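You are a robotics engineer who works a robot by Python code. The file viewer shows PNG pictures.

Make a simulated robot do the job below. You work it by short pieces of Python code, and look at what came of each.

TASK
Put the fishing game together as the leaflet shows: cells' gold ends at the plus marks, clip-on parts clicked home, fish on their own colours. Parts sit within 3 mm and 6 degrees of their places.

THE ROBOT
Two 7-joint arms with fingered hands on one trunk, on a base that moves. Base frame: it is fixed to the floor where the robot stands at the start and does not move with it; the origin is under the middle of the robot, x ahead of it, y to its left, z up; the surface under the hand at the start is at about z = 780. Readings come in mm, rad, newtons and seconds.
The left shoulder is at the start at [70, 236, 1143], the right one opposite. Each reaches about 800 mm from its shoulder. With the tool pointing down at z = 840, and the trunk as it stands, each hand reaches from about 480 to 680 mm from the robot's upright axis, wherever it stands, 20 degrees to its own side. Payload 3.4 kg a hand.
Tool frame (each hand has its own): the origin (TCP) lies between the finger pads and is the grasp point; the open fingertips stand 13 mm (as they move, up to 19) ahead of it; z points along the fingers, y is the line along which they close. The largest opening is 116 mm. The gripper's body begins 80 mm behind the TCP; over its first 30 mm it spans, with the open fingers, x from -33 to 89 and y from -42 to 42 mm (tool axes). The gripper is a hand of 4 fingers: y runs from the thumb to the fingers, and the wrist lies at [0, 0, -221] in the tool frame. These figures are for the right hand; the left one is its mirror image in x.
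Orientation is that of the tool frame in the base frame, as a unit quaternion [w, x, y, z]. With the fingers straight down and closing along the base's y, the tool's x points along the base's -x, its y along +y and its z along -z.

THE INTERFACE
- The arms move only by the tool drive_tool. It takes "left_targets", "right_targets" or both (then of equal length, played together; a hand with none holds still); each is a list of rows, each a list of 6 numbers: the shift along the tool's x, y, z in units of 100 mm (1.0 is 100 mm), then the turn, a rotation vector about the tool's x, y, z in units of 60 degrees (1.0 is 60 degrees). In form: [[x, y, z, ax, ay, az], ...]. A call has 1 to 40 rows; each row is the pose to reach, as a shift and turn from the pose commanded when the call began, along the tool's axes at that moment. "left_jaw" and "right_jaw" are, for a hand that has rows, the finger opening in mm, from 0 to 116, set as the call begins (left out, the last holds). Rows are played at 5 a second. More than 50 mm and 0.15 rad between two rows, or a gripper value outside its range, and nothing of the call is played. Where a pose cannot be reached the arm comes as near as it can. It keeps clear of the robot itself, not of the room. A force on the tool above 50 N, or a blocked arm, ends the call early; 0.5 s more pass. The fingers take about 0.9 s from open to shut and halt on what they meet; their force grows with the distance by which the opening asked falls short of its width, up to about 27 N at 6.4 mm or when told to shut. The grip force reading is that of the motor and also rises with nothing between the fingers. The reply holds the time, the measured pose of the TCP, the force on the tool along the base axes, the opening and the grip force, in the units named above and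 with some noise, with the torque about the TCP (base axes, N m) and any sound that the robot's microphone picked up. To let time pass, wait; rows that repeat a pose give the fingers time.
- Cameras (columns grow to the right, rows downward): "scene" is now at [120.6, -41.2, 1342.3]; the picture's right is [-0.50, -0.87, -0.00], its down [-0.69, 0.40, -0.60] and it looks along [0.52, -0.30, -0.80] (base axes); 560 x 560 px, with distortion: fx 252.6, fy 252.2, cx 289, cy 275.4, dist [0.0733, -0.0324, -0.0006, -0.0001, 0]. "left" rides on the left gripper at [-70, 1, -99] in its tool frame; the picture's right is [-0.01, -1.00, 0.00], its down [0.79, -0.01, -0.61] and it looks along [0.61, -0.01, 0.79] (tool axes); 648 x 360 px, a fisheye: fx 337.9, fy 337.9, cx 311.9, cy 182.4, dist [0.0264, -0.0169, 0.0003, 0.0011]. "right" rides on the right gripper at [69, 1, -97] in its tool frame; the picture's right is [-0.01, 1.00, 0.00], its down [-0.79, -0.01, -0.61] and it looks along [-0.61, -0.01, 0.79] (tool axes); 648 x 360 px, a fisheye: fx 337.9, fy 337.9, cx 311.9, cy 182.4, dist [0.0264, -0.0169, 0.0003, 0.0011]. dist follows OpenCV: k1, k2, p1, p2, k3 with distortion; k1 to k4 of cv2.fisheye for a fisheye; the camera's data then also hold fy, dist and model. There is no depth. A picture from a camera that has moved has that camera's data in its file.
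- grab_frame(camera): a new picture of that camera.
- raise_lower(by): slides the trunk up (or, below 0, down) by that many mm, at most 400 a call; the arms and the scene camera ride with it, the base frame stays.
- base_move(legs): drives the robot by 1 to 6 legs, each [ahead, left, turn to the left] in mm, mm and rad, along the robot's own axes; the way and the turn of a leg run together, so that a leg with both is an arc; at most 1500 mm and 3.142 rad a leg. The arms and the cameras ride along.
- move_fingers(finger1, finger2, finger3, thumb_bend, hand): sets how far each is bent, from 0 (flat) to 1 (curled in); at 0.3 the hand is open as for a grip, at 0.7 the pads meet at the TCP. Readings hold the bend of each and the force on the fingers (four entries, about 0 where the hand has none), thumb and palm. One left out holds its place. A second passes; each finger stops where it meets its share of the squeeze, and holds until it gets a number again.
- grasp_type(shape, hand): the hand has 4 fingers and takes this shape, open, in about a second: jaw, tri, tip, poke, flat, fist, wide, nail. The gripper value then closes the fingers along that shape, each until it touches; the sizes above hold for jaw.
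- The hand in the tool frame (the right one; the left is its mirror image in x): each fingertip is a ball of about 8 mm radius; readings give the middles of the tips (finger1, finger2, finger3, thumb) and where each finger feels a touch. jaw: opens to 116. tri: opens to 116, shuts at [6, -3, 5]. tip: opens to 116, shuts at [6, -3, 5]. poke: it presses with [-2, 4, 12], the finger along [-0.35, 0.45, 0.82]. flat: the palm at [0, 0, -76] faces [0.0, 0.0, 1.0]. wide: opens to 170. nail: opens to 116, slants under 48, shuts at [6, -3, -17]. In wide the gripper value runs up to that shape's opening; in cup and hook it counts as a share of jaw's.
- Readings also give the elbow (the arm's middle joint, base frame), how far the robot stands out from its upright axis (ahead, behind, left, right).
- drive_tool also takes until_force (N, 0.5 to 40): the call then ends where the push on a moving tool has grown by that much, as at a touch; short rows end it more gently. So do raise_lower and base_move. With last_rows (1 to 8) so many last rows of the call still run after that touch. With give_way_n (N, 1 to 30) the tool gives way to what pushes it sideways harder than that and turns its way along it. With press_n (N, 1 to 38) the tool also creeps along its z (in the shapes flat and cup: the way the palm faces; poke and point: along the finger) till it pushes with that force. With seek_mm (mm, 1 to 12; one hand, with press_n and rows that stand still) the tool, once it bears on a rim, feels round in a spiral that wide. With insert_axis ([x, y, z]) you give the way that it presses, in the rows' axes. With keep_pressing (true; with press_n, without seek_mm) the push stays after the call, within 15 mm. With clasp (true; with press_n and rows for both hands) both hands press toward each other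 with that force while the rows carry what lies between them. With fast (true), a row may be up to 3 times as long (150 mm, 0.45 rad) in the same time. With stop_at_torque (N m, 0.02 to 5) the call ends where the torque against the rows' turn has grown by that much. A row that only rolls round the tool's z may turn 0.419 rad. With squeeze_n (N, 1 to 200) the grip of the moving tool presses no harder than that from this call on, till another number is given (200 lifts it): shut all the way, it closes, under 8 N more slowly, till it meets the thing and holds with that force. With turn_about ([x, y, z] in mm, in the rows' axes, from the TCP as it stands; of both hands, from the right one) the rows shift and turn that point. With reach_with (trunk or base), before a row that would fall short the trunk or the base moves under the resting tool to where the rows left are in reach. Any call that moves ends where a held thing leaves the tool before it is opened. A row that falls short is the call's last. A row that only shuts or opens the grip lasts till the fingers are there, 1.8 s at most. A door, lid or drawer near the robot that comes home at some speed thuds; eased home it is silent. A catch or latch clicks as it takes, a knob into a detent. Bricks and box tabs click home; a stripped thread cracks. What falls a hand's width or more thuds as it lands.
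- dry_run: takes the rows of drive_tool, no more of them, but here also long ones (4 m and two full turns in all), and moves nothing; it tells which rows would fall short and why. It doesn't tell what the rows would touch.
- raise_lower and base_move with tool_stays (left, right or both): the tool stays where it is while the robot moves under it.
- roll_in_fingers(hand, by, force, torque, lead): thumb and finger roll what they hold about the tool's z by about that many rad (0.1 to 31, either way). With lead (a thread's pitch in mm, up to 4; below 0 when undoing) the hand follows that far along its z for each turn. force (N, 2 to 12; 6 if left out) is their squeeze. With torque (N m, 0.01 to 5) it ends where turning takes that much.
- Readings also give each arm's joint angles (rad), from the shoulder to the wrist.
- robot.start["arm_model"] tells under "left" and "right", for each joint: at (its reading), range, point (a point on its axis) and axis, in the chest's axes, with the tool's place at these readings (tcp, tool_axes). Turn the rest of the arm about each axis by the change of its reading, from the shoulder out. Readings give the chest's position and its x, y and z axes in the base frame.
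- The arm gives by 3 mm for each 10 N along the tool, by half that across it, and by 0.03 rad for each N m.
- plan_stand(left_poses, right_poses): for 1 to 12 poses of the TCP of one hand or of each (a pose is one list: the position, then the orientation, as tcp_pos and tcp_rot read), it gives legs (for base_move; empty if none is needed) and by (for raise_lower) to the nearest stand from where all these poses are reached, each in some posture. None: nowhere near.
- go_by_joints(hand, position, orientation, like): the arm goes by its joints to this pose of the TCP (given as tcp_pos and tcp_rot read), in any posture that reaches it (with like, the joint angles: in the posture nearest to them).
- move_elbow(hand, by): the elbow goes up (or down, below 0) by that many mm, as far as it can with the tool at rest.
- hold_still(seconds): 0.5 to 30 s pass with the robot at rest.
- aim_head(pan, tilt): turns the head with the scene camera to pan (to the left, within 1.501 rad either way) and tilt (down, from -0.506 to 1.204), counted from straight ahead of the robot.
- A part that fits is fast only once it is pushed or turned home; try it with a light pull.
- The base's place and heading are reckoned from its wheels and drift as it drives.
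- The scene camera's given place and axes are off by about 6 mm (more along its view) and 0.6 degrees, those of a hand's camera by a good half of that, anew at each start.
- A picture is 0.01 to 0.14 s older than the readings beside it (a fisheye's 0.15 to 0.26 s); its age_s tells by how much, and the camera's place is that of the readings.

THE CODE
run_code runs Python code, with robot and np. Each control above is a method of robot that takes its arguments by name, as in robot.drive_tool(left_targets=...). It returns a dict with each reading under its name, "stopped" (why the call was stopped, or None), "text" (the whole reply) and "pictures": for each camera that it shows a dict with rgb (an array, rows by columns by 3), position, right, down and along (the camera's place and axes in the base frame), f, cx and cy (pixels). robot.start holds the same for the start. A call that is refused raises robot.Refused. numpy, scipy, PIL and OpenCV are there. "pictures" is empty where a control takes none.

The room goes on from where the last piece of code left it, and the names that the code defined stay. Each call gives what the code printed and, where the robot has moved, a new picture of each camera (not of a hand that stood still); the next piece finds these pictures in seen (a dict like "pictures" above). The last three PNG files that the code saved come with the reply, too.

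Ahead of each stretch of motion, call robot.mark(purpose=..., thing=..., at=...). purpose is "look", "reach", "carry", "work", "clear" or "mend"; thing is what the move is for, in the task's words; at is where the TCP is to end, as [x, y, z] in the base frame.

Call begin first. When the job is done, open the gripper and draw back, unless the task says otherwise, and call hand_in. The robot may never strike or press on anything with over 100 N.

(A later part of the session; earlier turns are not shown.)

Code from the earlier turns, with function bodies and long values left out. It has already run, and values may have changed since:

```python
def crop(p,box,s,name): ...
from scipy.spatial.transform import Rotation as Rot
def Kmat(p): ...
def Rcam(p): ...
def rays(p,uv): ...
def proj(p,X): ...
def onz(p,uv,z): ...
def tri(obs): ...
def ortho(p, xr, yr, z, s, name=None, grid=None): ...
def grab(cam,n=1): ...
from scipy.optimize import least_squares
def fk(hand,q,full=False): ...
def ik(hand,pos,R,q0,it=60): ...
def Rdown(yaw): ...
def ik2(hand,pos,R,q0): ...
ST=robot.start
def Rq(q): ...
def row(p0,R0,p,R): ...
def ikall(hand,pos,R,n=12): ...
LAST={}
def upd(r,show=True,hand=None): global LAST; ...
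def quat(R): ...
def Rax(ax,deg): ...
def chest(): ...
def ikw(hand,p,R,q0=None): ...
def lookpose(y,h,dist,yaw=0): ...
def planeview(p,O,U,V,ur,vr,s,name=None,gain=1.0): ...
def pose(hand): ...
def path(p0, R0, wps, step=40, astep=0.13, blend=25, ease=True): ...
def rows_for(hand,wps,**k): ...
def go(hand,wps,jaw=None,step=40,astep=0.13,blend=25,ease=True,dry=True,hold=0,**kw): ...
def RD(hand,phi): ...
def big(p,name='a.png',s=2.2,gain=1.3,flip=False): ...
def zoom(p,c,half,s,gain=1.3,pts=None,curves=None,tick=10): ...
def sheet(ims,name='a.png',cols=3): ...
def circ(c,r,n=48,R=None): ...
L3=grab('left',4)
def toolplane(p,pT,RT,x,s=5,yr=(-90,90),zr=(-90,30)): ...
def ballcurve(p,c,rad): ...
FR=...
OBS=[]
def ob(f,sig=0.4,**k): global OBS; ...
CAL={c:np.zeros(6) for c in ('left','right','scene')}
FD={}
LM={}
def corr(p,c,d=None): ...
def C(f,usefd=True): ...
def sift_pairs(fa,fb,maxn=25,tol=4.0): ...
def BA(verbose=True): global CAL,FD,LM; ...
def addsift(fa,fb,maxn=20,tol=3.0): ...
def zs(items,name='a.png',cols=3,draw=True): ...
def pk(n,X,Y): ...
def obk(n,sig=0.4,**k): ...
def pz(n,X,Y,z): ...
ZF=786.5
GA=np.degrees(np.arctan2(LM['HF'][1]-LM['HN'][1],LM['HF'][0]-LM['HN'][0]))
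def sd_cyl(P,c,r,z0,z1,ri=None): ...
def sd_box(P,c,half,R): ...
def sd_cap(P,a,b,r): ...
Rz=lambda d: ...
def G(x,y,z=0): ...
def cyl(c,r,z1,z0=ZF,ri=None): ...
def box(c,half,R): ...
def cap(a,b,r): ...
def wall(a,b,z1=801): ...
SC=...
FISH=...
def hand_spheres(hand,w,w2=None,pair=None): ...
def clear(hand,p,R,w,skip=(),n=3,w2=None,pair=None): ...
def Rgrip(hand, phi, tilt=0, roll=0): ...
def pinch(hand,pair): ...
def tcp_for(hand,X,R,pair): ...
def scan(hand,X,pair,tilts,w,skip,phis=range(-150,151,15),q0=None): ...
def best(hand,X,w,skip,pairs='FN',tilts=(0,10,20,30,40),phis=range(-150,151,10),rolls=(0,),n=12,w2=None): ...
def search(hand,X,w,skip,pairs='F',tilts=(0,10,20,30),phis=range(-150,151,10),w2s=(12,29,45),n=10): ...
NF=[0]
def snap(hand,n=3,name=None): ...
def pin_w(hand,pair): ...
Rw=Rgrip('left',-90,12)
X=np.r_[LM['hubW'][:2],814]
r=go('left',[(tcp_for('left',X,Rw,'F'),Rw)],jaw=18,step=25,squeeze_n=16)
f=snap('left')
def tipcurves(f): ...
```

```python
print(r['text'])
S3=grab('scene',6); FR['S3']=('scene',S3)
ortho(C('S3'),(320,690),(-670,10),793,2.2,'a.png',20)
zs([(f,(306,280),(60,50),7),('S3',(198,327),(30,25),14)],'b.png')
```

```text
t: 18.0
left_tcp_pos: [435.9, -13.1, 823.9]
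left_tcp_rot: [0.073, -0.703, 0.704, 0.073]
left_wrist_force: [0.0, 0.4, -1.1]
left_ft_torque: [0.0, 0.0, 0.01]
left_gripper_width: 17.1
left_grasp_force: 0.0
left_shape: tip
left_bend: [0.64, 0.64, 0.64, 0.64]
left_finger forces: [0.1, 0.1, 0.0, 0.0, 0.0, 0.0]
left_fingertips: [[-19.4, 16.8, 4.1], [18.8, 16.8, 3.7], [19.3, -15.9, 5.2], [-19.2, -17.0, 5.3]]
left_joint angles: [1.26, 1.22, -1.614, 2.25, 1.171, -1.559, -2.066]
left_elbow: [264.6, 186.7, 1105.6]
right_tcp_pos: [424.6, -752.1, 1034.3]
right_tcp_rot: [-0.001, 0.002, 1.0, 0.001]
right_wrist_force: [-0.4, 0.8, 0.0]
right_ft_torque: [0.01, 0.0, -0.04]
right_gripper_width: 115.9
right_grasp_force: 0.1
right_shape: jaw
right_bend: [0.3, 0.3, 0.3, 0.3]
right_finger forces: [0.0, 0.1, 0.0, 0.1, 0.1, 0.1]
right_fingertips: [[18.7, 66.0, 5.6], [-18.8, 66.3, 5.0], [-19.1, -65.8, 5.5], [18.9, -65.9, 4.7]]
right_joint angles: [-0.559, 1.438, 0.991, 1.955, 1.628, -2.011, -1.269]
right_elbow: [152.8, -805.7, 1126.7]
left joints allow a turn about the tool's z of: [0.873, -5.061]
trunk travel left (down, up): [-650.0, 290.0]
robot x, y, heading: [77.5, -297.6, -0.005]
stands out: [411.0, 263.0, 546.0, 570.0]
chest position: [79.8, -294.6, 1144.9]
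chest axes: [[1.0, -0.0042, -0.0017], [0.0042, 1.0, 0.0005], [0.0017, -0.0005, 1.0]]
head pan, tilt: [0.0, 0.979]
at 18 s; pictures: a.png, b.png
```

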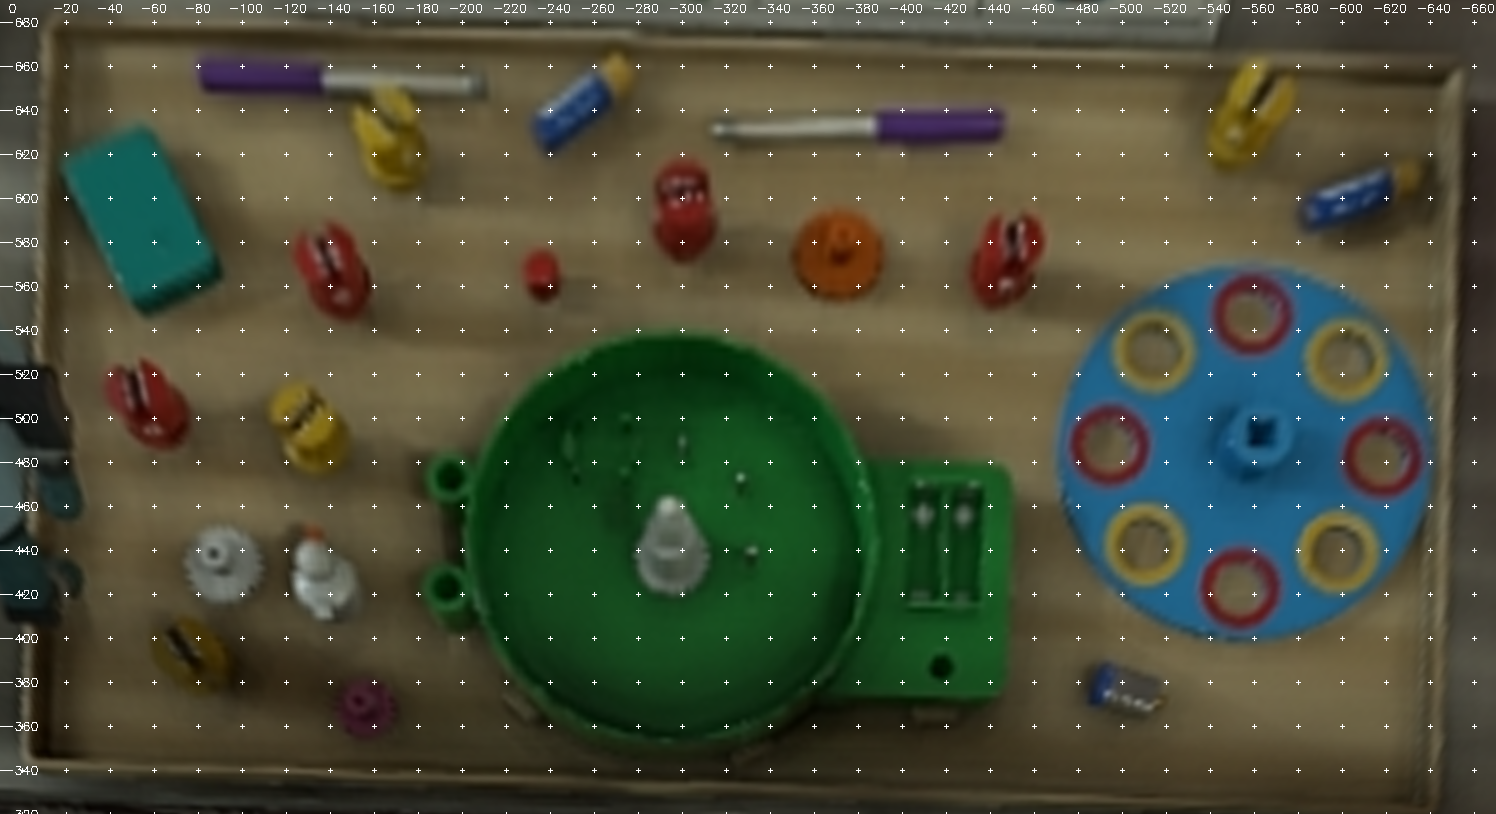

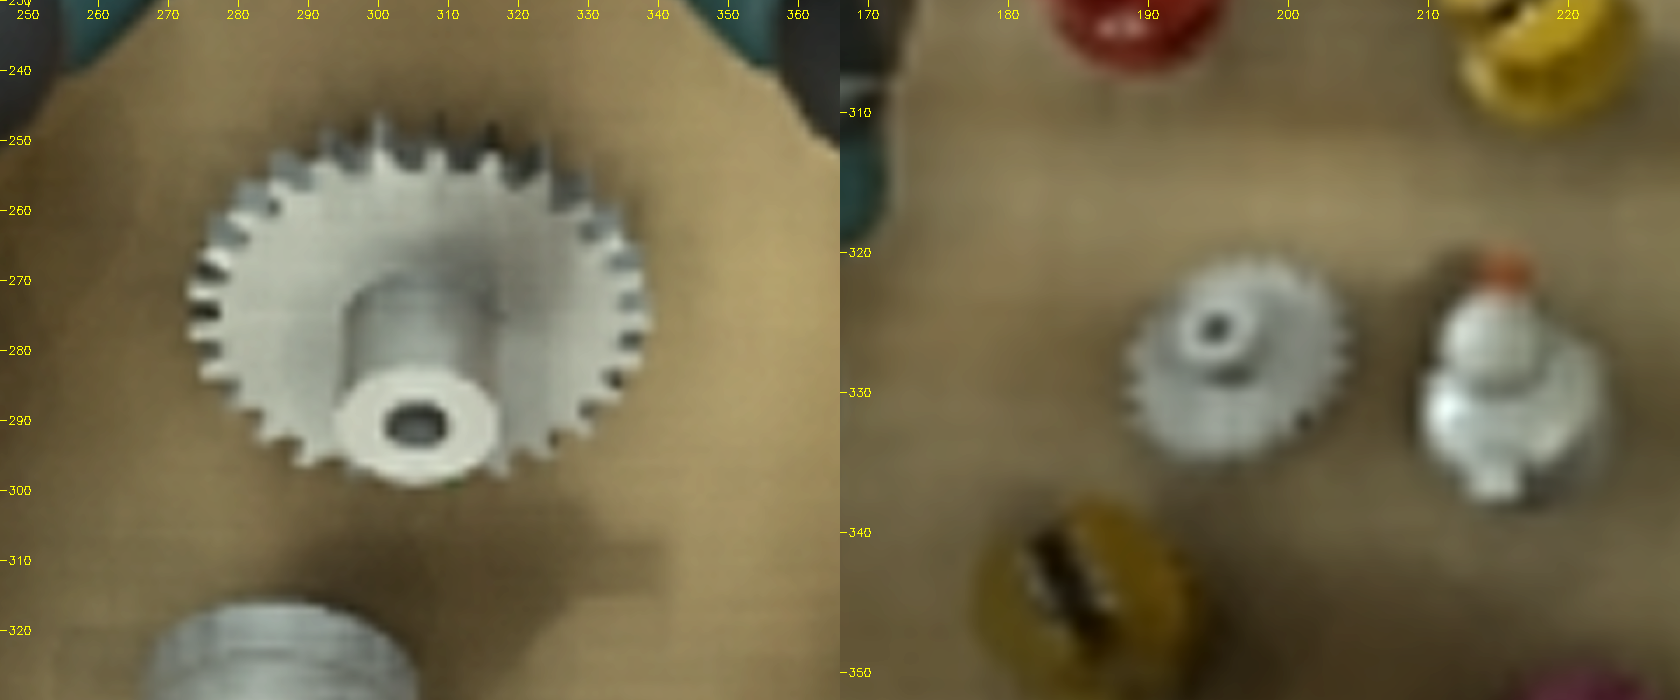

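```python
obk('b',hubW2=[(416,425),(1217,329)])
X2,e=tri([(C(o[0]),o[2]) for o in OBS if o[1]=='hubW2']); print(X2,e,pz('b',416,425,LM['hubW'][2]))
def fishc(c,z1=826): return [circ([*c,ZF],13),circ([*c,806],13),circ([*c,z1],11)]
zs([('L2',(230,157),40,6,dict(curves=fishc(FISH['yA']))),('L2',(400,135),40,6,dict(curves=fishc(FISH['rA']))),('L2',(370,216),40,6,dict(curves=fishc(FISH['yB']))),
    ('L1',(102,107),20,12,dict(curves=fishc(FISH['yA']))),('L1',(74,35),20,12,dict(curves=fishc(FISH['rA']))),('L1',(119,35),20,12,dict(curves=fishc(FISH['yB'])))],'a.png')
SC['gearW']=cyl(X2,18,791)
search('left',[*X2[:2],798.5],18,('gearW','floor'),tilts=(12,),w2s=(18,),phis=range(-150,151,5),n=12)
```

```text
[434.88 -90.6  801.76] [0.1, 0.1] [434.97 -90.54 801.87]
F tilt 12 phi -145 w2 18 [(2.3, 'yA', 'proxF'), (3.3, 'duck', 'midF')] ik 0.23
F tilt 12 phi -150 w2 18 [(-0.0, 'duck', 'midF'), (4.7, 'yB', 'proxN')] ik 0.18
F tilt 12 phi -140 w2 18 [(-1.0, 'yA', 'proxF'), (6.7, 'duck', 'midF')] ik 0.24
F tilt 12 phi -85 w2 18 [(-3.8, 'yA', 'midF'), (6.0, 'rA', 'proxN')] ik 0.34
F tilt 12 phi 150 w2 18 [(-4.2, 'duck', 'midF'), (-0.1, 'rA', 'midN')] ik 0.21
F tilt 12 phi -135 w2 18 [(-4.4, 'yA', 'midF'), (5.1, 'yB', 'proxF')] ik 0.25
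F tilt 12 phi -80 w2 18 [(-4.7, 'yA', 'midN'), (8.4, 'rA', 'proxN')] ik 0.34
F tilt 12 phi -90 w2 18 [(-7.0, 'yA', 'midF'), (4.3, 'rA', 'midN')] ik 0.33
F tilt 12 phi 145 w2 18 [(-7.3, 'duck', 'midN'), (1.1, 'rA', 'midN')] ik 0.22
F tilt 12 phi -130 w2 18 [(-7.5, 'yA', 'midF'), (3.1, 'yB', 'proxF')] ik 0.25
F tilt 12 phi 140 w2 18 [(-8.3, 'duck', 'midN'), (2.8, 'rA', 'midN')] ik 0.22
F tilt 12 phi -75 w2 18 [(-8.4, 'yA', 'midN'), (6.8, 'rA', 'proxF')] ik 0.35
at 18 s; pictures: a.png
```

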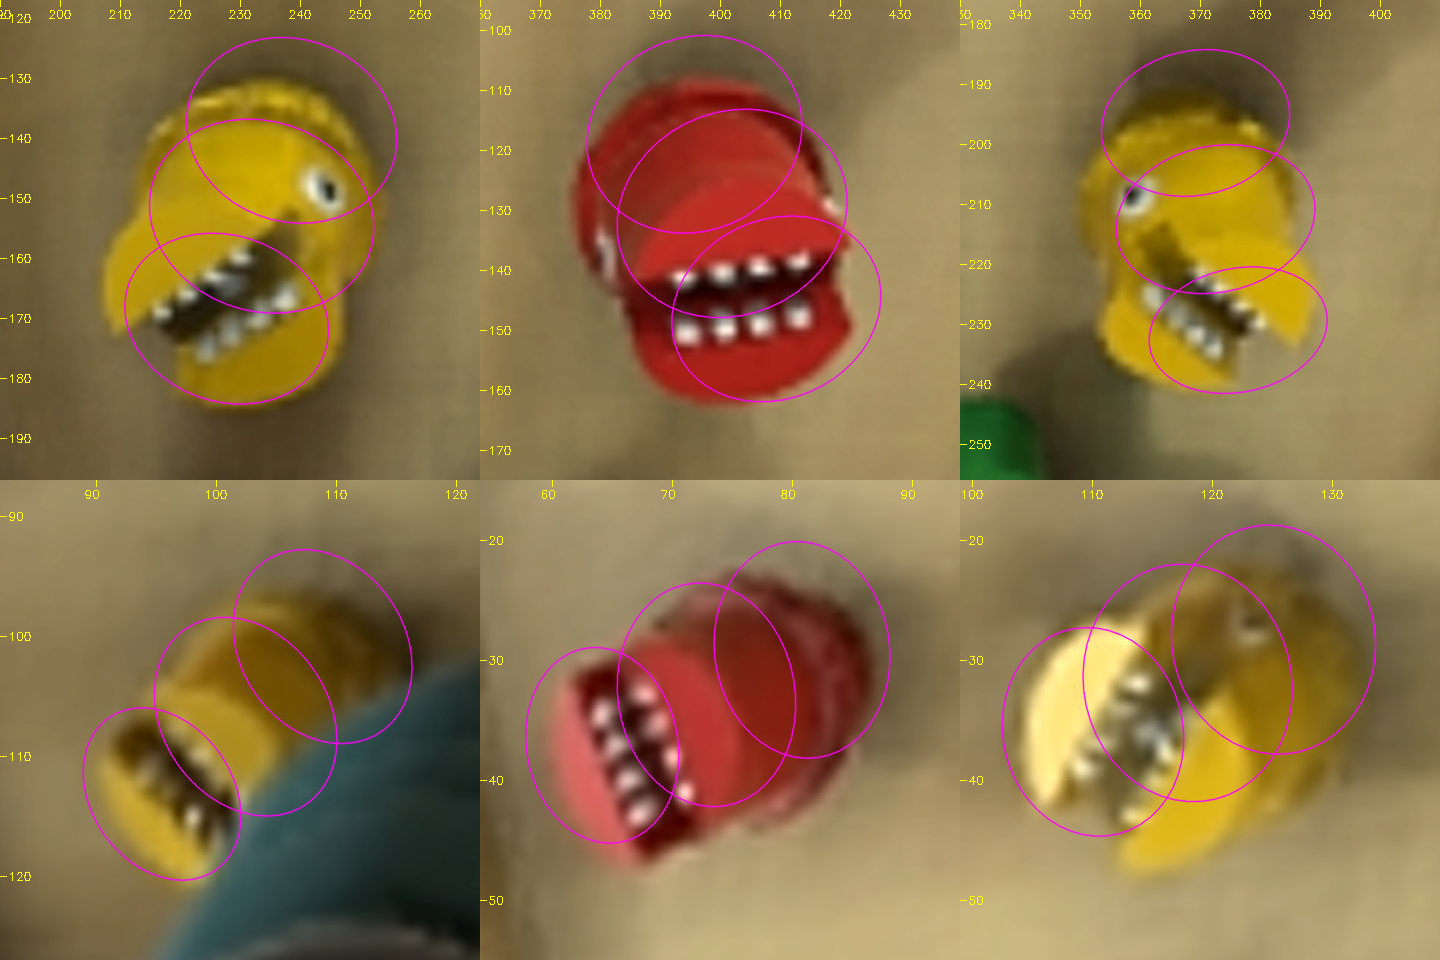

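```python
T=lambda **k:tri([(C(f),uv) for f,uv in k.items()])
print('rA teeth',T(L2=(413,138.5),L1=(64.2,34.5)),T(L2=(394,141.3),L1=(67.3,42.8)),T(L2=(413,147.7),L1=(67.7,32.8)),T(L2=(394.3,150.3),L1=(71.2,41)))
print('duck head',T(L2=(290.3,226),L3=(292.5,281.7),S3=(214.6,326.2)),'beak',T(L2=(305,224.7),L3=(309.3,280.3),L1=(125.3,72.3)),'tail',T(L2=(265.5,217),L3=(264,270),L1=(133.8,91.5)))
for k,uv in {'yA':[(216.8,169),(230,160),(224.5,176),(237.7,167)],'rA':[(413,138.5),(394,141.3),(413,147.7),(394.3,150.3)],'yB':[(369.7,222),(380,229.7),(362,225.5),(372.5,234)]}.items():
    print(k,onz(C('L2'),uv,821).tolist(),onz(C('L2'),uv,821).mean(0))
```

```text
rA teeth (array([502.84, -59.96, 821.02]), [0.16, 0.16]) (array([490.94, -62.28, 821.23]), [0.16, 0.16]) (array([503.98, -66.56, 821.06]), [0.22, 0.22]) (array([492.16, -69.11, 820.68]), [0.29, 0.29])
duck head (array([ 426.04, -139.56,  816.18]), [0.16, 0.26, 0.39]) beak (array([ 436.84, -139.35,  814.87]), [0.07, 0.02, 0.07]) tail (array([ 406.03, -140.19,  806.05]), [0.05, 0.01, 0.06])
yA [[379.39081250910465, -84.43927696479284, 821.0], [389.1853189269298, -77.41939664595296, 821.0], [383.8183171980252, -90.03983352191135, 821.0], [393.6030732697982, -82.79695771066085, 821.0]] [386.5  -83.67 821.  ]
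rA [[503.0114527353005, -59.93382931044076, 821.0], [491.17088199314804, -62.3675179409682, 821.0], [504.2249959050952, -66.54413973633126, 821.0], [492.34721523682043, -68.83919147672556, 821.0]] [497.69 -64.42 821.  ]
yB [[484.104186402755, -130.36788523467567, 821.0], [493.0398899317498, -138.44444905751214, 821.0], [478.7988216776382, -133.92155226296376, 821.0], [487.9189660308403, -143.00639228160878, 821.0]] [ 485.97 -136.44  821.  ]
at 18 s; pictures: none, as the robot has not moved
```

```python
FISH.update({'yA':(386.5,-83.7),'rA':(497.7,-64.4),'yB':(486,-136.4),'rB':(556.5,-146),'yC':(614.5,-172),'rC':(583.5,-301),'rD':(561.5,-443),'yD':(624.5,-550)})
def fishsd(c,z0=ZF): return lambda P:np.minimum(sd_cyl(P,c,14.3,z0,z0+34),sd_cyl(P,c,11,z0,z0+37))
for k,v in FISH.items(): SC[k]=fishsd(v)
SC['duck']=lambda P:np.minimum.reduce([sd_cyl(P,(421.3,-139.8),12.5,ZF,811),sd_cap(P,(426,-139.6,816.2),(426,-139.6,816.3),8),sd_cap(P,(430,-139.4,815),(437.5,-139.4,815),3.5),sd_cap(P,(406,-140,806),(410,-140,805),4.5)])
search('left',[*X2[:2],798.5],17,('gearW','floor'),tilts=(6,12,20),w2s=(17,),phis=range(-155,151,3),n=14)
```

```text
F tilt 6 phi -152 w2 17 [(9.4, 'rA', 'tipN'), (9.4, 'yB', 'midN')] ik 0.04
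F tilt 12 phi -149 w2 17 [(8.4, 'duck', 'midF'), (8.6, 'rA', 'tipN')] ik 0.19
F tilt 6 phi -149 w2 17 [(8.0, 'rA', 'tipN'), (11.0, 'duck', 'midF')] ik 0.08
F tilt 6 phi -155 w2 17 [(7.5, 'yB', 'midN'), (8.2, 'duck', 'midF')] ik 0.00
F tilt 12 phi -146 w2 17 [(7.4, 'rA', 'tipN'), (7.4, 'yA', 'midF')] ik 0.23
F tilt 12 phi -152 w2 17 [(7.1, 'duck', 'midF'), (10.0, 'rA', 'tipN')] ik 0.15
F tilt 6 phi -146 w2 17 [(6.8, 'rA', 'tipN'), (10.1, 'yA', 'midF')] ik 0.13
F tilt 12 phi -155 w2 17 [(5.9, 'duck', 'midF'), (9.3, 'yB', 'midN')] ik 0.10
F tilt 6 phi -143 w2 17 [(5.8, 'rA', 'tipN'), (8.4, 'yA', 'midF')] ik 0.17
F tilt 12 phi -143 w2 17 [(5.7, 'yA', 'midF'), (6.5, 'rA', 'tipN')] ik 0.23
F tilt 6 phi -140 w2 17 [(5.1, 'rA', 'tipN'), (6.7, 'yA', 'midF')] ik 0.22
F tilt 20 phi 148 w2 17 [(5.1, 'duck', 'midN'), (7.2, 'rA', 'midN')] ik 0.13
F tilt 20 phi -149 w2 17 [(4.9, 'duck', 'midF'), (5.3, 'yA', 'midF')] ik 0.16
F tilt 6 phi -137 w2 17 [(4.4, 'rA', 'midN'), (5.0, 'yA', 'midF')] ik 0.27
at 18 s; pictures: none, as the robot has not moved
```

```python
def pathclear(hand,wps,w,skip=(),w2=None,pair=None,held=None,**k):
    p0,R0=pose(hand); pts=[(p0,R0)]+path(p0,R0,wps,**k); worst={}
    for (pa,Ra),(pb,Rb) in zip(pts[:-1],pts[1:]):
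        n=max(1,int(np.linalg.norm(pb-pa)/6),int(Rot.from_matrix(Ra.T@Rb).magnitude()/0.05))
        for t in np.linspace(0,1,n+1)[1:]:
            p=pa+(pb-pa)*t; R=Ra@Rot.from_rotvec(Rot.from_matrix(Ra.T@Rb).as_rotvec()*t).as_matrix()
            cl=clear(hand,p,R,w,skip,4,w2,None if pair is None else pinch(hand,pair)[0])
            if held is not None:
                P=p+held[0]@R.T
                cl=cl+[(round(float((f(P)-held[1]).min()),1),k_,'held') for k_,f in SC.items() if k_ not in skip]
            for c in cl:
                if c[1] not in worst or c[0]<worst[c[1]][0]: worst[c[1]]=(c[0],c[1],c[2],np.round(p).tolist())
    return sorted(worst.values())[:4]
Rw=Rgrip('left',-148,12)
W_=lambda hand,X,R,pair:(tcp_for(hand,X,R,pair),R)
wps=[W_('left',[436,-38,840],Rgrip('left',-98,12),'F'),W_('left',[*X2[:2],842],Rw,'F'),W_('left',[*X2[:2],814],Rw,'F')]
print(pathclear('left',wps,17,blend=15))
robot.mark(purpose='reach',thing='white gear',at=tcp_for('left',[*X2[:2],799],Rw,'F').tolist())
r=go('left',wps,blend=15,step=25)
f=snap('left'); print(f,pin_w('left','F'))
zs([(f,X2,(100,70),7,dict(curves=[circ(X2,6),circ(X2,2.5),circ(X2-[0,0,11],18)]+tipcurves(f)))])
```

```text
[(8.3, 'rA', 'tipN', [450.0, -81.0, 823.0]), (13.0, 'yA', 'midF', [450.0, -81.0, 823.0]), (15.0, 'gearW', 'tipF', [450.0, -81.0, 823.0]), (16.9, 'duck', 'midF', [450.0, -81.0, 823.0])]
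left pos [447.9 -81.8 821.9] q [0.099, -0.275, 0.956, 0.028] F [-0.1, -0.1, 0.3] w 17.4 gf 0.0
  rows 11 t 20.7 err [-1.86 -0.5  -0.94] [-0.15  0.13  0.09] q [1.285, 1.096, -1.681, 2.325, 1.018, -1.456, -2.85]
l2 [433.02 -91.14 813.12]
at 21 s; pictures: scene, left, a.png
```

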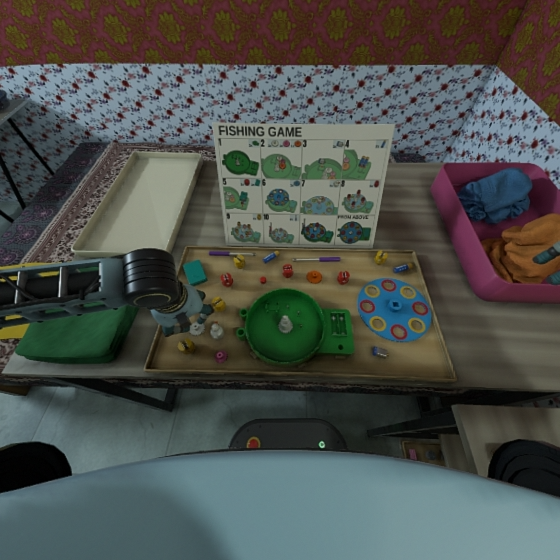

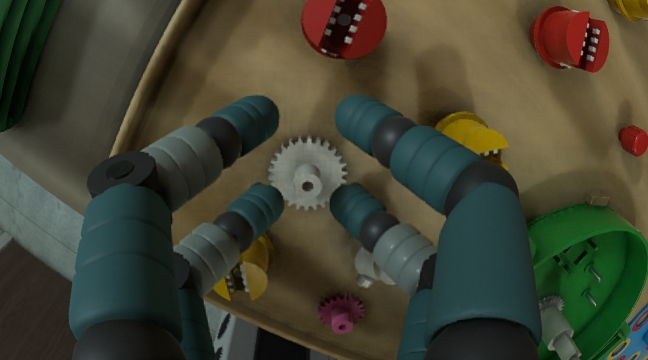

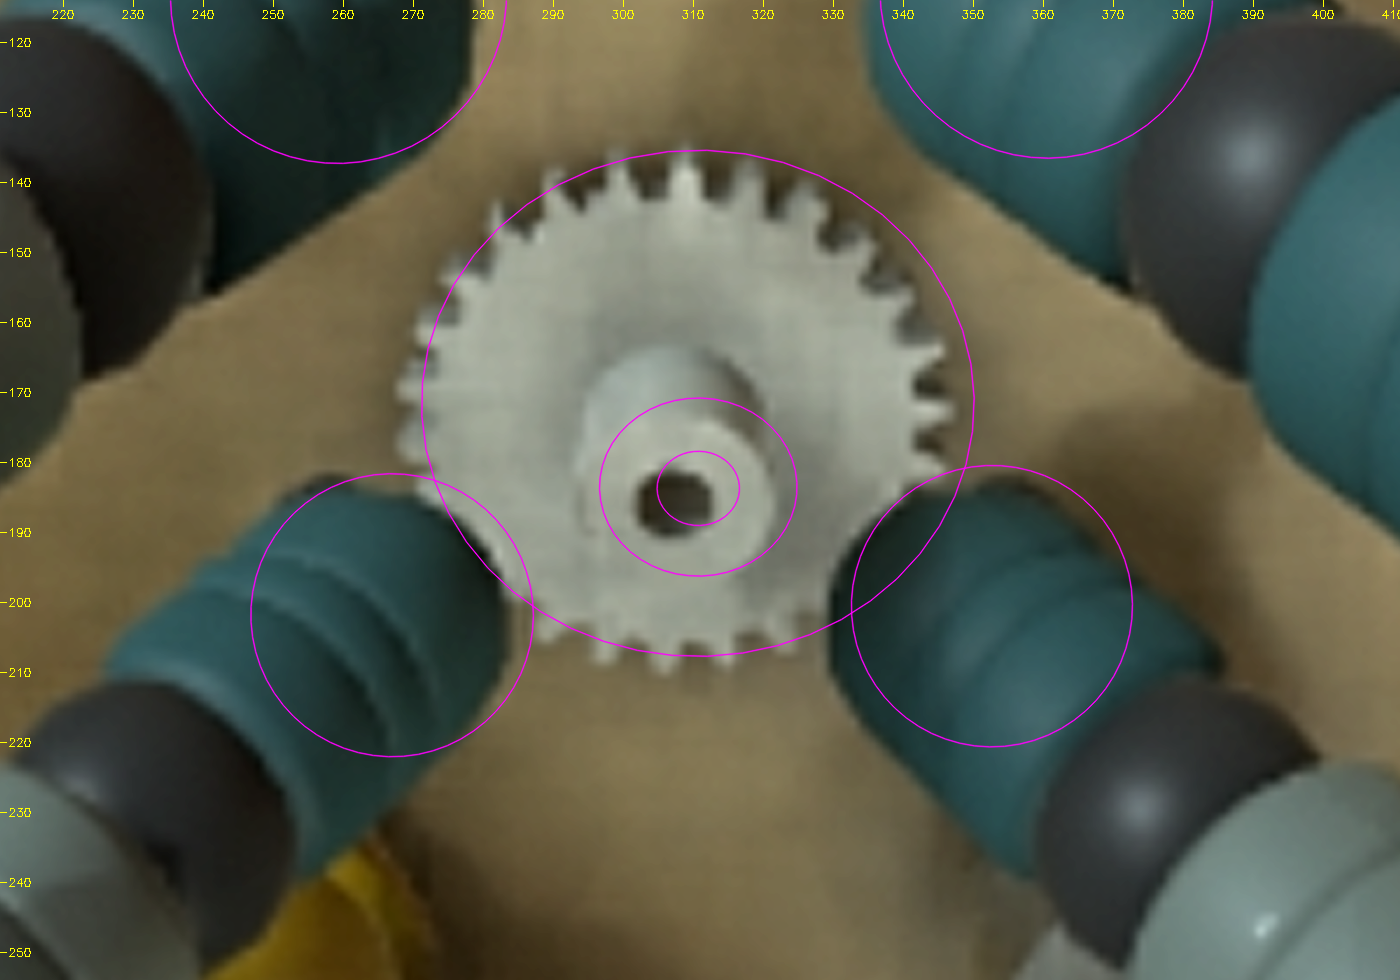

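```python
for ff in ('l1','l2'):
    p=FR[ff][1]; pT,RT=p['tcp']; print(ff,RT.T@(p['position']-pT),np.degrees(Rot.from_matrix(RT.T@Rcam(p)).as_rotvec()))
pT,RT=pose('left')
p=seen['left']; print('seen',RT.T@(p['position']-pT),np.degrees(Rot.from_matrix(RT.T@Rcam(p)).as_rotvec()),p['position'],FR['l2'][1]['position'])
p=r['pictures'].get('left'); 
if p: print('reply',RT.T@(p['position']-pT),p['position'],p['age_s'])
for i in range(3):
    p=robot.grab_frame(camera='left')['pictures']['left']; print(p['position'],p['age_s'])
rr=robot.dry_run(left_targets=[[0,0,0,0,0,0]]); print(rr['text'])
for h in ('left','right'):
    p=robot.start['pictures'][h]; RT=Rq(ST[h+'_tcp_rot']); print(h,RT.T@(p['position']-ST[h+'_tcp_pos']),np.degrees(Rot.from_matrix(RT.T@Rcam(p)).as_rotvec()))
```

```text
l1 [-69.09   1.18 -97.49] [-29.04  29.63 -86.87]
l2 [-68.78   1.68 -99.12] [-29.22  29.33 -86.97]
seen [-68.78   1.68 -99.12] [-29.22  29.33 -86.97] [486.8 -55.3 933. ] [486.8 -55.3 933. ]
[486.8 -55.3 933. ] 0.212
[486.8 -55.3 933. ] 0.212
[486.8 -55.3 933. ] 0.212
every row is in reach
left fingertips at the last pose, as now bent (base frame): [[456.0, -57.0, 822.0], [424.0, -76.0, 814.0], [442.0, -105.0, 813.0], [474.0, -85.0, 821.0]]
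left [ -70.6    -0.1  -100.46] [-29.29  29.54 -86.96]
right [ 70.09   1.44 -95.76] [-29.19 -29.51  87.13]
at 21 s; pictures: scene
```

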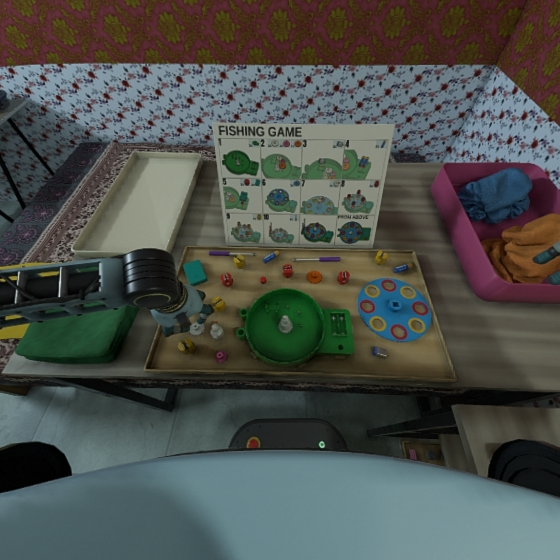

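```python
MOUNT={'left':(np.array([-69.7,1.0,-99.0]),Rot.from_rotvec(np.radians([-29.2,29.5,-86.95])).as_matrix()),
       'right':(np.array([69.3,1.2,-96.7]),Rot.from_rotvec(np.radians([-29.19,-29.51,87.13])).as_matrix())}
EST={}
def rmean(Rs,w=None): return Rot.from_matrix(np.array(Rs)).mean(w).as_matrix()
def setcam(p,pos,R):
    q=dict(p); q['position']=np.array(pos,float); q['right'],q['down'],q['along']=R.T; return q
def tool_of(hand,p):
    t,Rm=MOUNT[hand]; R=Rcam(p)@Rm.T; return p['position']-R@t,R
def cam_of(hand,p,pT,RT):
    t,Rm=MOUNT[hand]; return setcam(p,pT+RT@t,RT@Rm)
def reading(hand): return np.array(LAST[hand+'_tcp_pos'],float),Rq(LAST[hand+'_tcp_rot'])
def pose(hand): return EST[hand] if hand in EST else reading(hand)
def toolcam(f):
    hand,p=FR[f]; return corr(cam_of(hand,p,np.zeros(3),np.eye(3)),CAL[hand])
def toolpose(f):
    hand,p=FR[f]; c=C(f); tc=toolcam(f); R=Rcam(c)@Rcam(tc).T; return c['position']-R@tc['position'],R
def snap(hand,n=3,name=None):
    p=grab(hand,n); NF[0]+=1; f=name or '%s%d'%(hand[0],NF[0])
    a=tool_of(hand,p); b=pose(hand)
    pT=0.4*a[0]+0.6*b[0]; RT=rmean([a[1],b[1]]); EST[hand]=(pT,RT)
    p=cam_of(hand,p,pT,RT); p['tips']=np.array(LAST[hand+'_fingertips']); FR[f]=(hand,p); return f
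def tipcurves(f):
    pT,RT=toolpose(f); return [ballcurve(C(f),pT+RT@t,8) for t in FR[f][1]['tips']]
def locate(f,z=None):
    # refine this frame's pose from known landmarks, and take it as the tool's pose
    hand,p=FR[f]; O=[o for o in OBS if o[0]==f and o[1] in LM]
    X=np.array([LM[o[1]] for o in O]); uv=np.array([o[2] for o in O]); sg=np.array([o[3] for o in O])
    s=least_squares(lambda d:np.r_[((proj(corr(p,CAL[hand],d),X)-uv)/sg[:,None]).ravel(),d/np.array([.5,.5,.5,.002,.002,.002])],np.zeros(6),x_scale=[1,1,1,.003,.003,.003],loss='soft_l1',f_scale=2)
    FD[f]=s.x; EST[hand]=toolpose(f); print('locate',f,s.x[:3],np.degrees(s.x[3:]),'res',dict(zip([o[1] for o in O],np.round(proj(C(f),X)-uv,1).tolist())))
def go(hand,wps,jaw=None,step=40,astep=0.13,blend=25,ease=True,dry=False,hold=0,quiet=False,**kw):
    p0,R0=pose(hand)
    rows=rows_for(hand,wps,step=step,astep=astep,blend=blend,ease=ease); rows+=[rows[-1]]*hold
    if dry:
        t=robot.dry_run(**{hand+'_targets':rows})['text']
        if 'every row is in reach' not in t: print('DRY:',t); raise RuntimeError('not in reach')
    a={hand+'_targets':rows}
    if jaw is not None: a[hand+'_jaw']=float(jaw)
    r=robot.drive_tool(**a,**kw); upd(r,show=False)
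    pm,Rm=reading(hand); Rt=([R0]+[w[1] for w in wps if w[1] is not None])[-1]; pt=np.array(wps[-1][0],float); e=pm-pt
    if r.get('stopped') or np.linalg.norm(e)>3.5 or 'press_n' in kw or 'give_way_n' in kw: EST[hand]=(pm,Rm)
    else:
        k=min(0.6,0.1+np.linalg.norm(pt-p0)/300+Rot.from_matrix(R0.T@Rt).magnitude()/3); EST[hand]=(pt+k*e,rmean([Rt,Rm],[1-k,k]))
    report(r,hand); print('  rows',len(rows),'err',e,np.degrees(Rot.from_matrix(Rm@Rt.T).as_rotvec()),'q',r[hand+'_joint angles'])
    return r
KNOWN=('t:','left_','right_','left j','right j','trunk tr','robot x','stands out','chest ','head pan')
def report(r,hand):
    print('t',r['t'],hand,np.array(r[hand+'_tcp_pos']),'F',r[hand+'_wrist_force'],'w',r[hand+'_gripper_width'],'gf',r[hand+'_grasp_force'],'ff',r[hand+'_finger forces'])
    std=set(ST.keys())
    for l in r['text'].split('\n'):
        if l.split(':')[0] not in std and 'joints allow' not in l: print('  >>',l)
def fingers(hand,N=None,F=None):
    a={}
    if N is not None: a.update(finger1=float(N),thumb_bend=float(N))
    if F is not None: a.update(finger2=float(F),finger3=float(F))
    r=robot.move_fingers(hand=hand,**a); upd(r,show=False); report(r,hand); print('  tips',r[hand+'_fingertips'],r[hand+'_bend']); return r
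bend=lambda w:float(np.interp(w,[0,17.2,29.5,116],[0.7,0.64,0.6,0.3]))
# re-express earlier frames
for ff in ('l1','l2'):
    p=FR[ff][1]; a=tool_of('left',p); b=p['tcp']; FR[ff]=('left',cam_of('left',p,(a[0]+b[0])/2,rmean([a[1],b[1]])))
FR['TL']=('left',cam_of('left',L3,np.zeros(3),np.eye(3)))
TIPOBS=[('TL',np.array([-19,0,5.]),np.array([307.5,117.3]),0.7),('TL',np.array([19,0,5.]),np.array([306.9,202.5]),0.7)]
obk('a',hubW2=(675,504))
BA(False); print(CAL['left'][:3],np.degrees(CAL['left'][3:]),LM['hubW2'],FD['l2'])
EST['left']=toolpose('l2'); print(pin_w('left','F'))
Xg=pz('a',675,504,LM['hubW'][2]); print(Xg)
```

```text
[ 1.68 -0.86  2.16] [0.1  0.18 0.13] [434.73 -89.73 802.5 ] [ 0.09 -0.04 -0.03 -0.   -0.    0.  ]
[432.57 -91.   812.99]
[434.28 -89.99 801.45]
at 21 s; pictures: none, as the robot has not moved
```

```python
def touch(hand,pre,R,dist,d=(0,0,-1),slow=1.2,force=2.0,step=6,via=(),back=None,jaw=None,**kw):
    # to 'pre', then on along d in short rows until the push grows
    p0,R0=pose(hand); pts=path(p0,R0,list(via)+[(pre,R)],step=step,ease=False,blend=8) if (np.linalg.norm(np.array(pre)-p0)>0.15 or via) else []
    n=int(np.ceil(dist/slow)); d=np.array(d,float)
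    pts+=[(np.array(pre)+d*dist*(i+1)/n,R) for i in range(n)]
    rows=[[float(v) for v in row(p0,R0,p,RR)] for p,RR in pts]
    a={hand+'_targets':rows}
    if jaw is not None: a[hand+'_jaw']=float(jaw)
    r=robot.drive_tool(**a,until_force=force,**kw); upd(r,show=False); pm,Rm=reading(hand)
    s=(pm-pre)@d; line=np.array(pre)+d*s
    if not r.get('stopped') and abs(s-dist)<2: EST[hand]=(np.array(pre)+d*dist,R)
    else: EST[hand]=((line+0.25*(pm-line)) if np.linalg.norm(pm-line)<2.5 else pm,rmean([R,Rm],[.7,.3]))
    report(r,hand); print('  went %.1f of %.1f'%(s,dist),'off line',pm-line,'stopped',r.get('stopped'))
    return r
r=touch('left',tcp_for('left',[*Xg[:2],802],Rw,'F'),Rw,6)
f=snap('left'); print(f,pin_w('left','F'))
zs([(f,Xg,(100,70),7,dict(curves=[circ(Xg,6),circ(Xg,2.5),circ(Xg-[0,0,11],18)]+tipcurves(f)))])
```

```text
t 22.5 left [450.  -81.1 805.2] F [-0.2, 0.4, 1.7] w 17.4 gf 0.0 ff [0.0, 0.1, 0.5, 0.0, 0.0, 0.0]
  >> left_touch: [-, -, [20.2, -15.8, 12.0], -]
  went 5.6 of 6.0 off line [ 0.84 -0.4   0.  ] stopped None
l3 [434.9  -89.83 796.95]
at 22 s; pictures: scene, left, a.png
```

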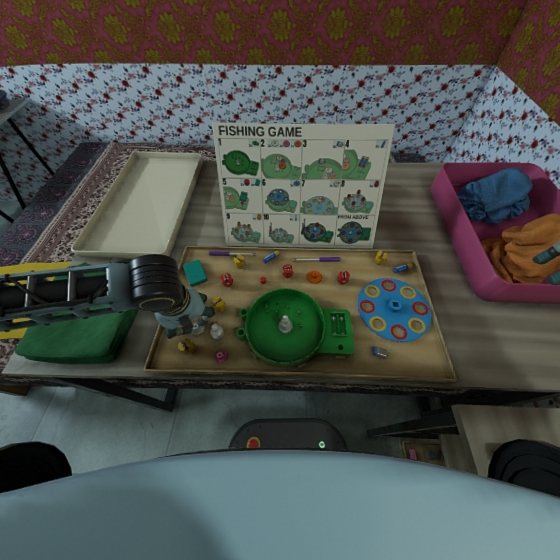

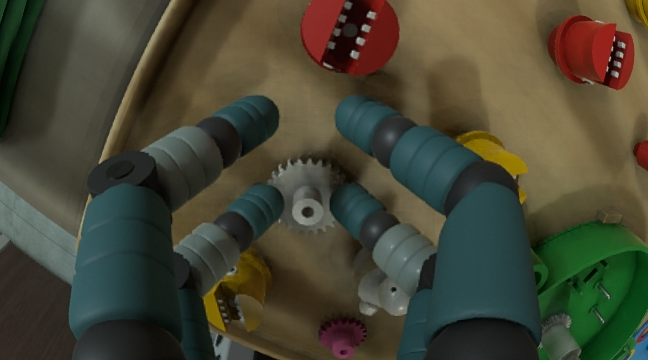

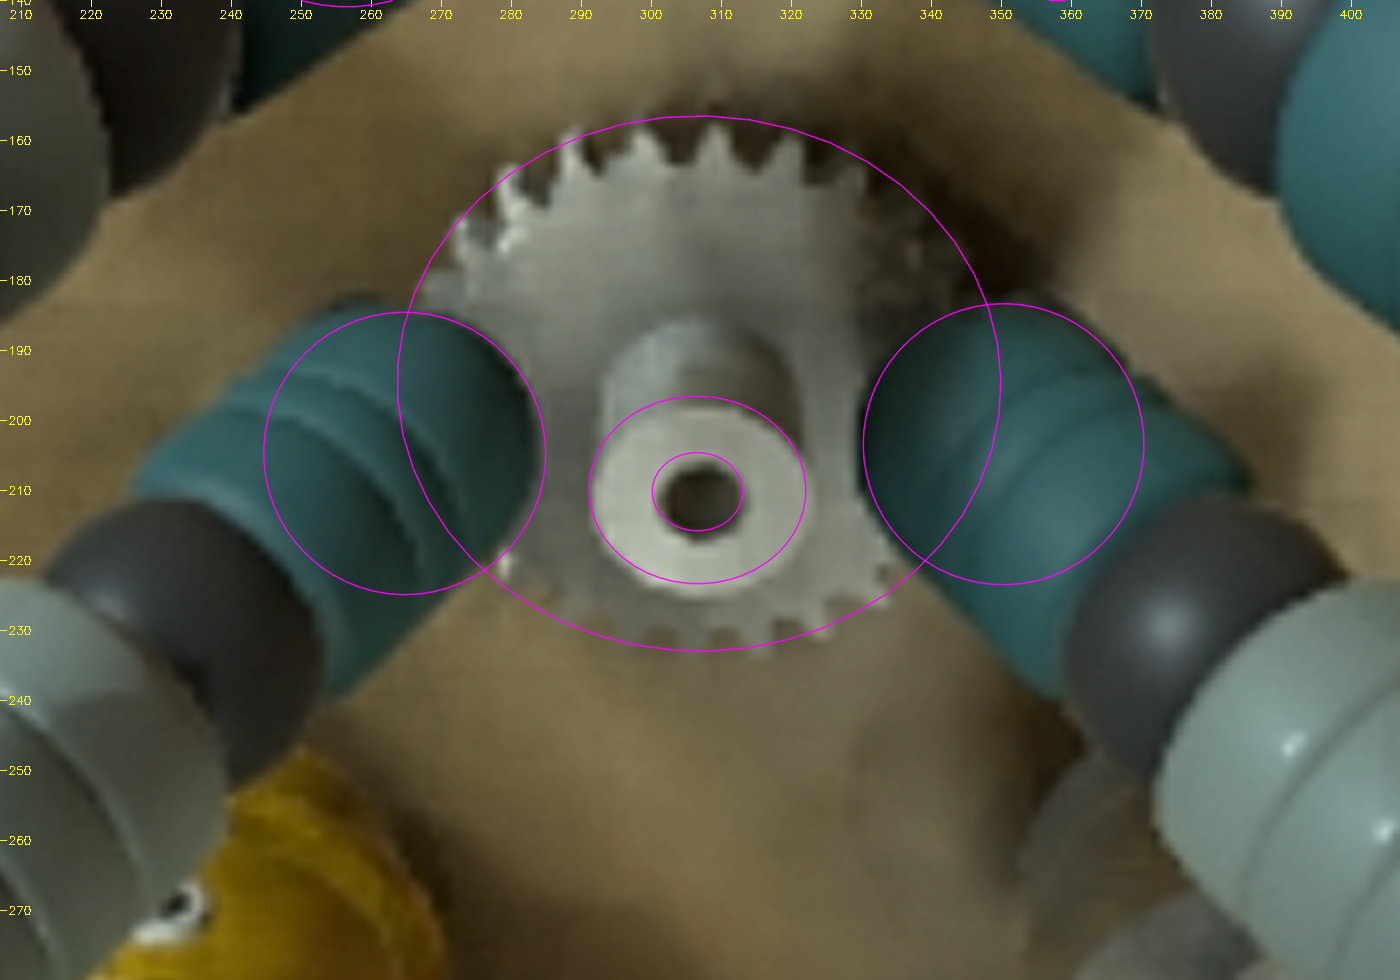

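```python
r=fingers('left',N=0.595,F=0.75)
f=snap('left'); print(f,pin_w('left','F'))
zs([(f,Xg,(100,70),7,dict(curves=[circ(Xg,6),circ(Xg,2.5),circ(Xg-[0,0,12],18)]+tipcurves(f)))])
```

```text
t 23.4 left [449.8 -81.3 805.3] F [-0.4, 0.5, 0.3] w 33.2 gf 5.1 ff [0.0, 5.0, 5.6, 0.1, 0.0, 0.1]
  >> left_mean force: [-0.28, 0.05, 0.73]
  >> left_touch: [-, [23.1, 14.5, 13.2], [18.6, -16.8, 13.1], -]
  >> right_mean force: [-0.29, -0.31, -0.13]
  tips [[-19.2, 23.8, 4.0], [18.7, 12.8, 3.5], [18.8, -15.9, 5.2], [-18.7, -24.3, 4.8]] [0.59, 0.67, 0.64, 0.6]
l4 [435.18 -89.84 797.58]
at 23 s; pictures: scene, left, a.png
```

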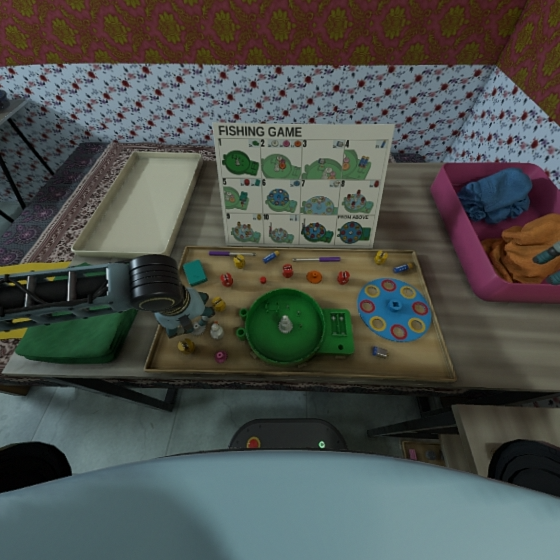

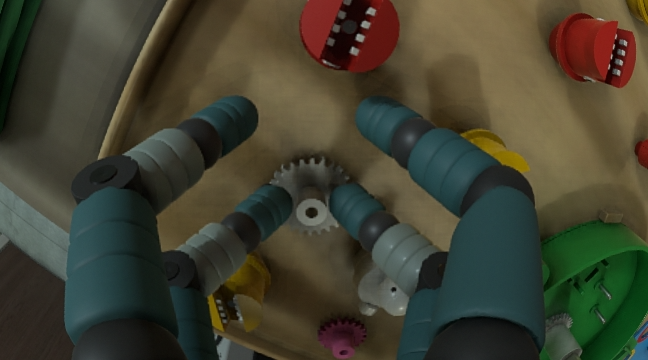

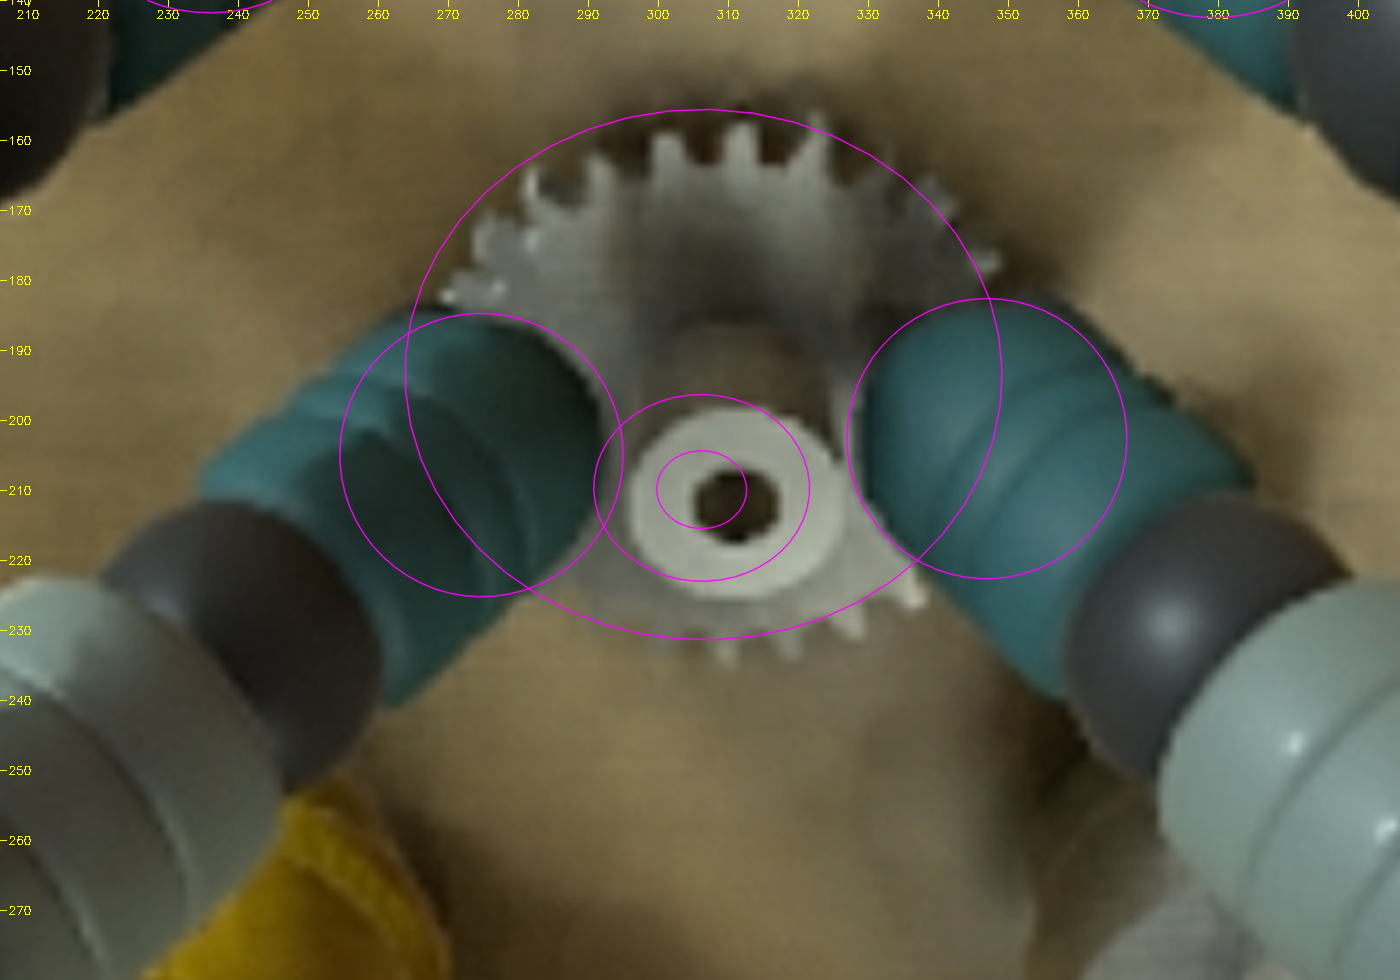

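```python
robot.mark(purpose='mend',thing='white gear',at=(pose('left')[0]+[0,0,2]).tolist())
Xg=pz('a',737,507,801.9); print(Xg)
r=fingers('left',F=0.63)
r=go('left',[W_('left',[*Xg[:2],799.2],Rw,'F')],squeeze_n=26)
r=fingers('left',F=0.75)
f=snap('left'); print(f,pin_w('left','F'))
zs([(f,Xg,(100,70),7,dict(curves=[circ(Xg,6),circ(Xg,2.5),circ(Xg-[0,0,12],18)]+tipcurves(f)))])
```

```text
[434.61 -92.14 801.9 ]
t 24.9 left [449.9 -81.3 805.2] F [0.0, -0.3, -0.4] w 33.2 gf 0.5 ff [0.0, 0.0, 0.3, 0.0, 0.0, 0.1]
  >> left_mean force: [0.05, 0.07, 0.82]
  >> left_touch: [-, -, [20.4, -17.6, 12.4], -]
  >> right_mean force: [-0.08, -0.18, 0.18]
  tips [[-19.2, 23.8, 4.0], [19.1, 17.5, 4.3], [18.8, -15.9, 5.2], [-18.7, -24.3, 4.8]] [0.59, 0.63, 0.64, 0.6]
t 25.7 left [449.9 -81.8 807.6] F [-0.2, 0.3, 1.2] w 33.2 gf 0.1 ff [0.0, 0.0, 0.0, 0.0, 0.0, 0.0]
  rows 1 err [ 0.41  1.04 -0.44] [-0.02  0.05  0.21] q [1.257, 1.079, -1.698, 2.295, 0.981, -1.428, -2.848]
t 26.6 left [449.8 -81.9 807.8] F [0.2, -0.6, 0.4] w 33.2 gf 7.7 ff [0.0, 7.7, 7.6, 0.0, 0.0, 0.0]
  >> left_mean force: [-0.15, -0.05, 0.35]
  >> left_touch: [-, [21.6, 15.2, 14.1], [23.5, -16.4, 13.6], -]
  >> right_mean force: [0.15, -0.18, -0.01]
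  tips [[-19.2, 23.8, 4.0], [18.5, 14.7, 4.8], [18.0, -13.6, 4.3], [-18.7, -24.3, 4.8]] [0.59, 0.65, 0.66, 0.59]
l5 [435.03 -92.15 799.  ]
at 27 s; pictures: scene, a.png
```

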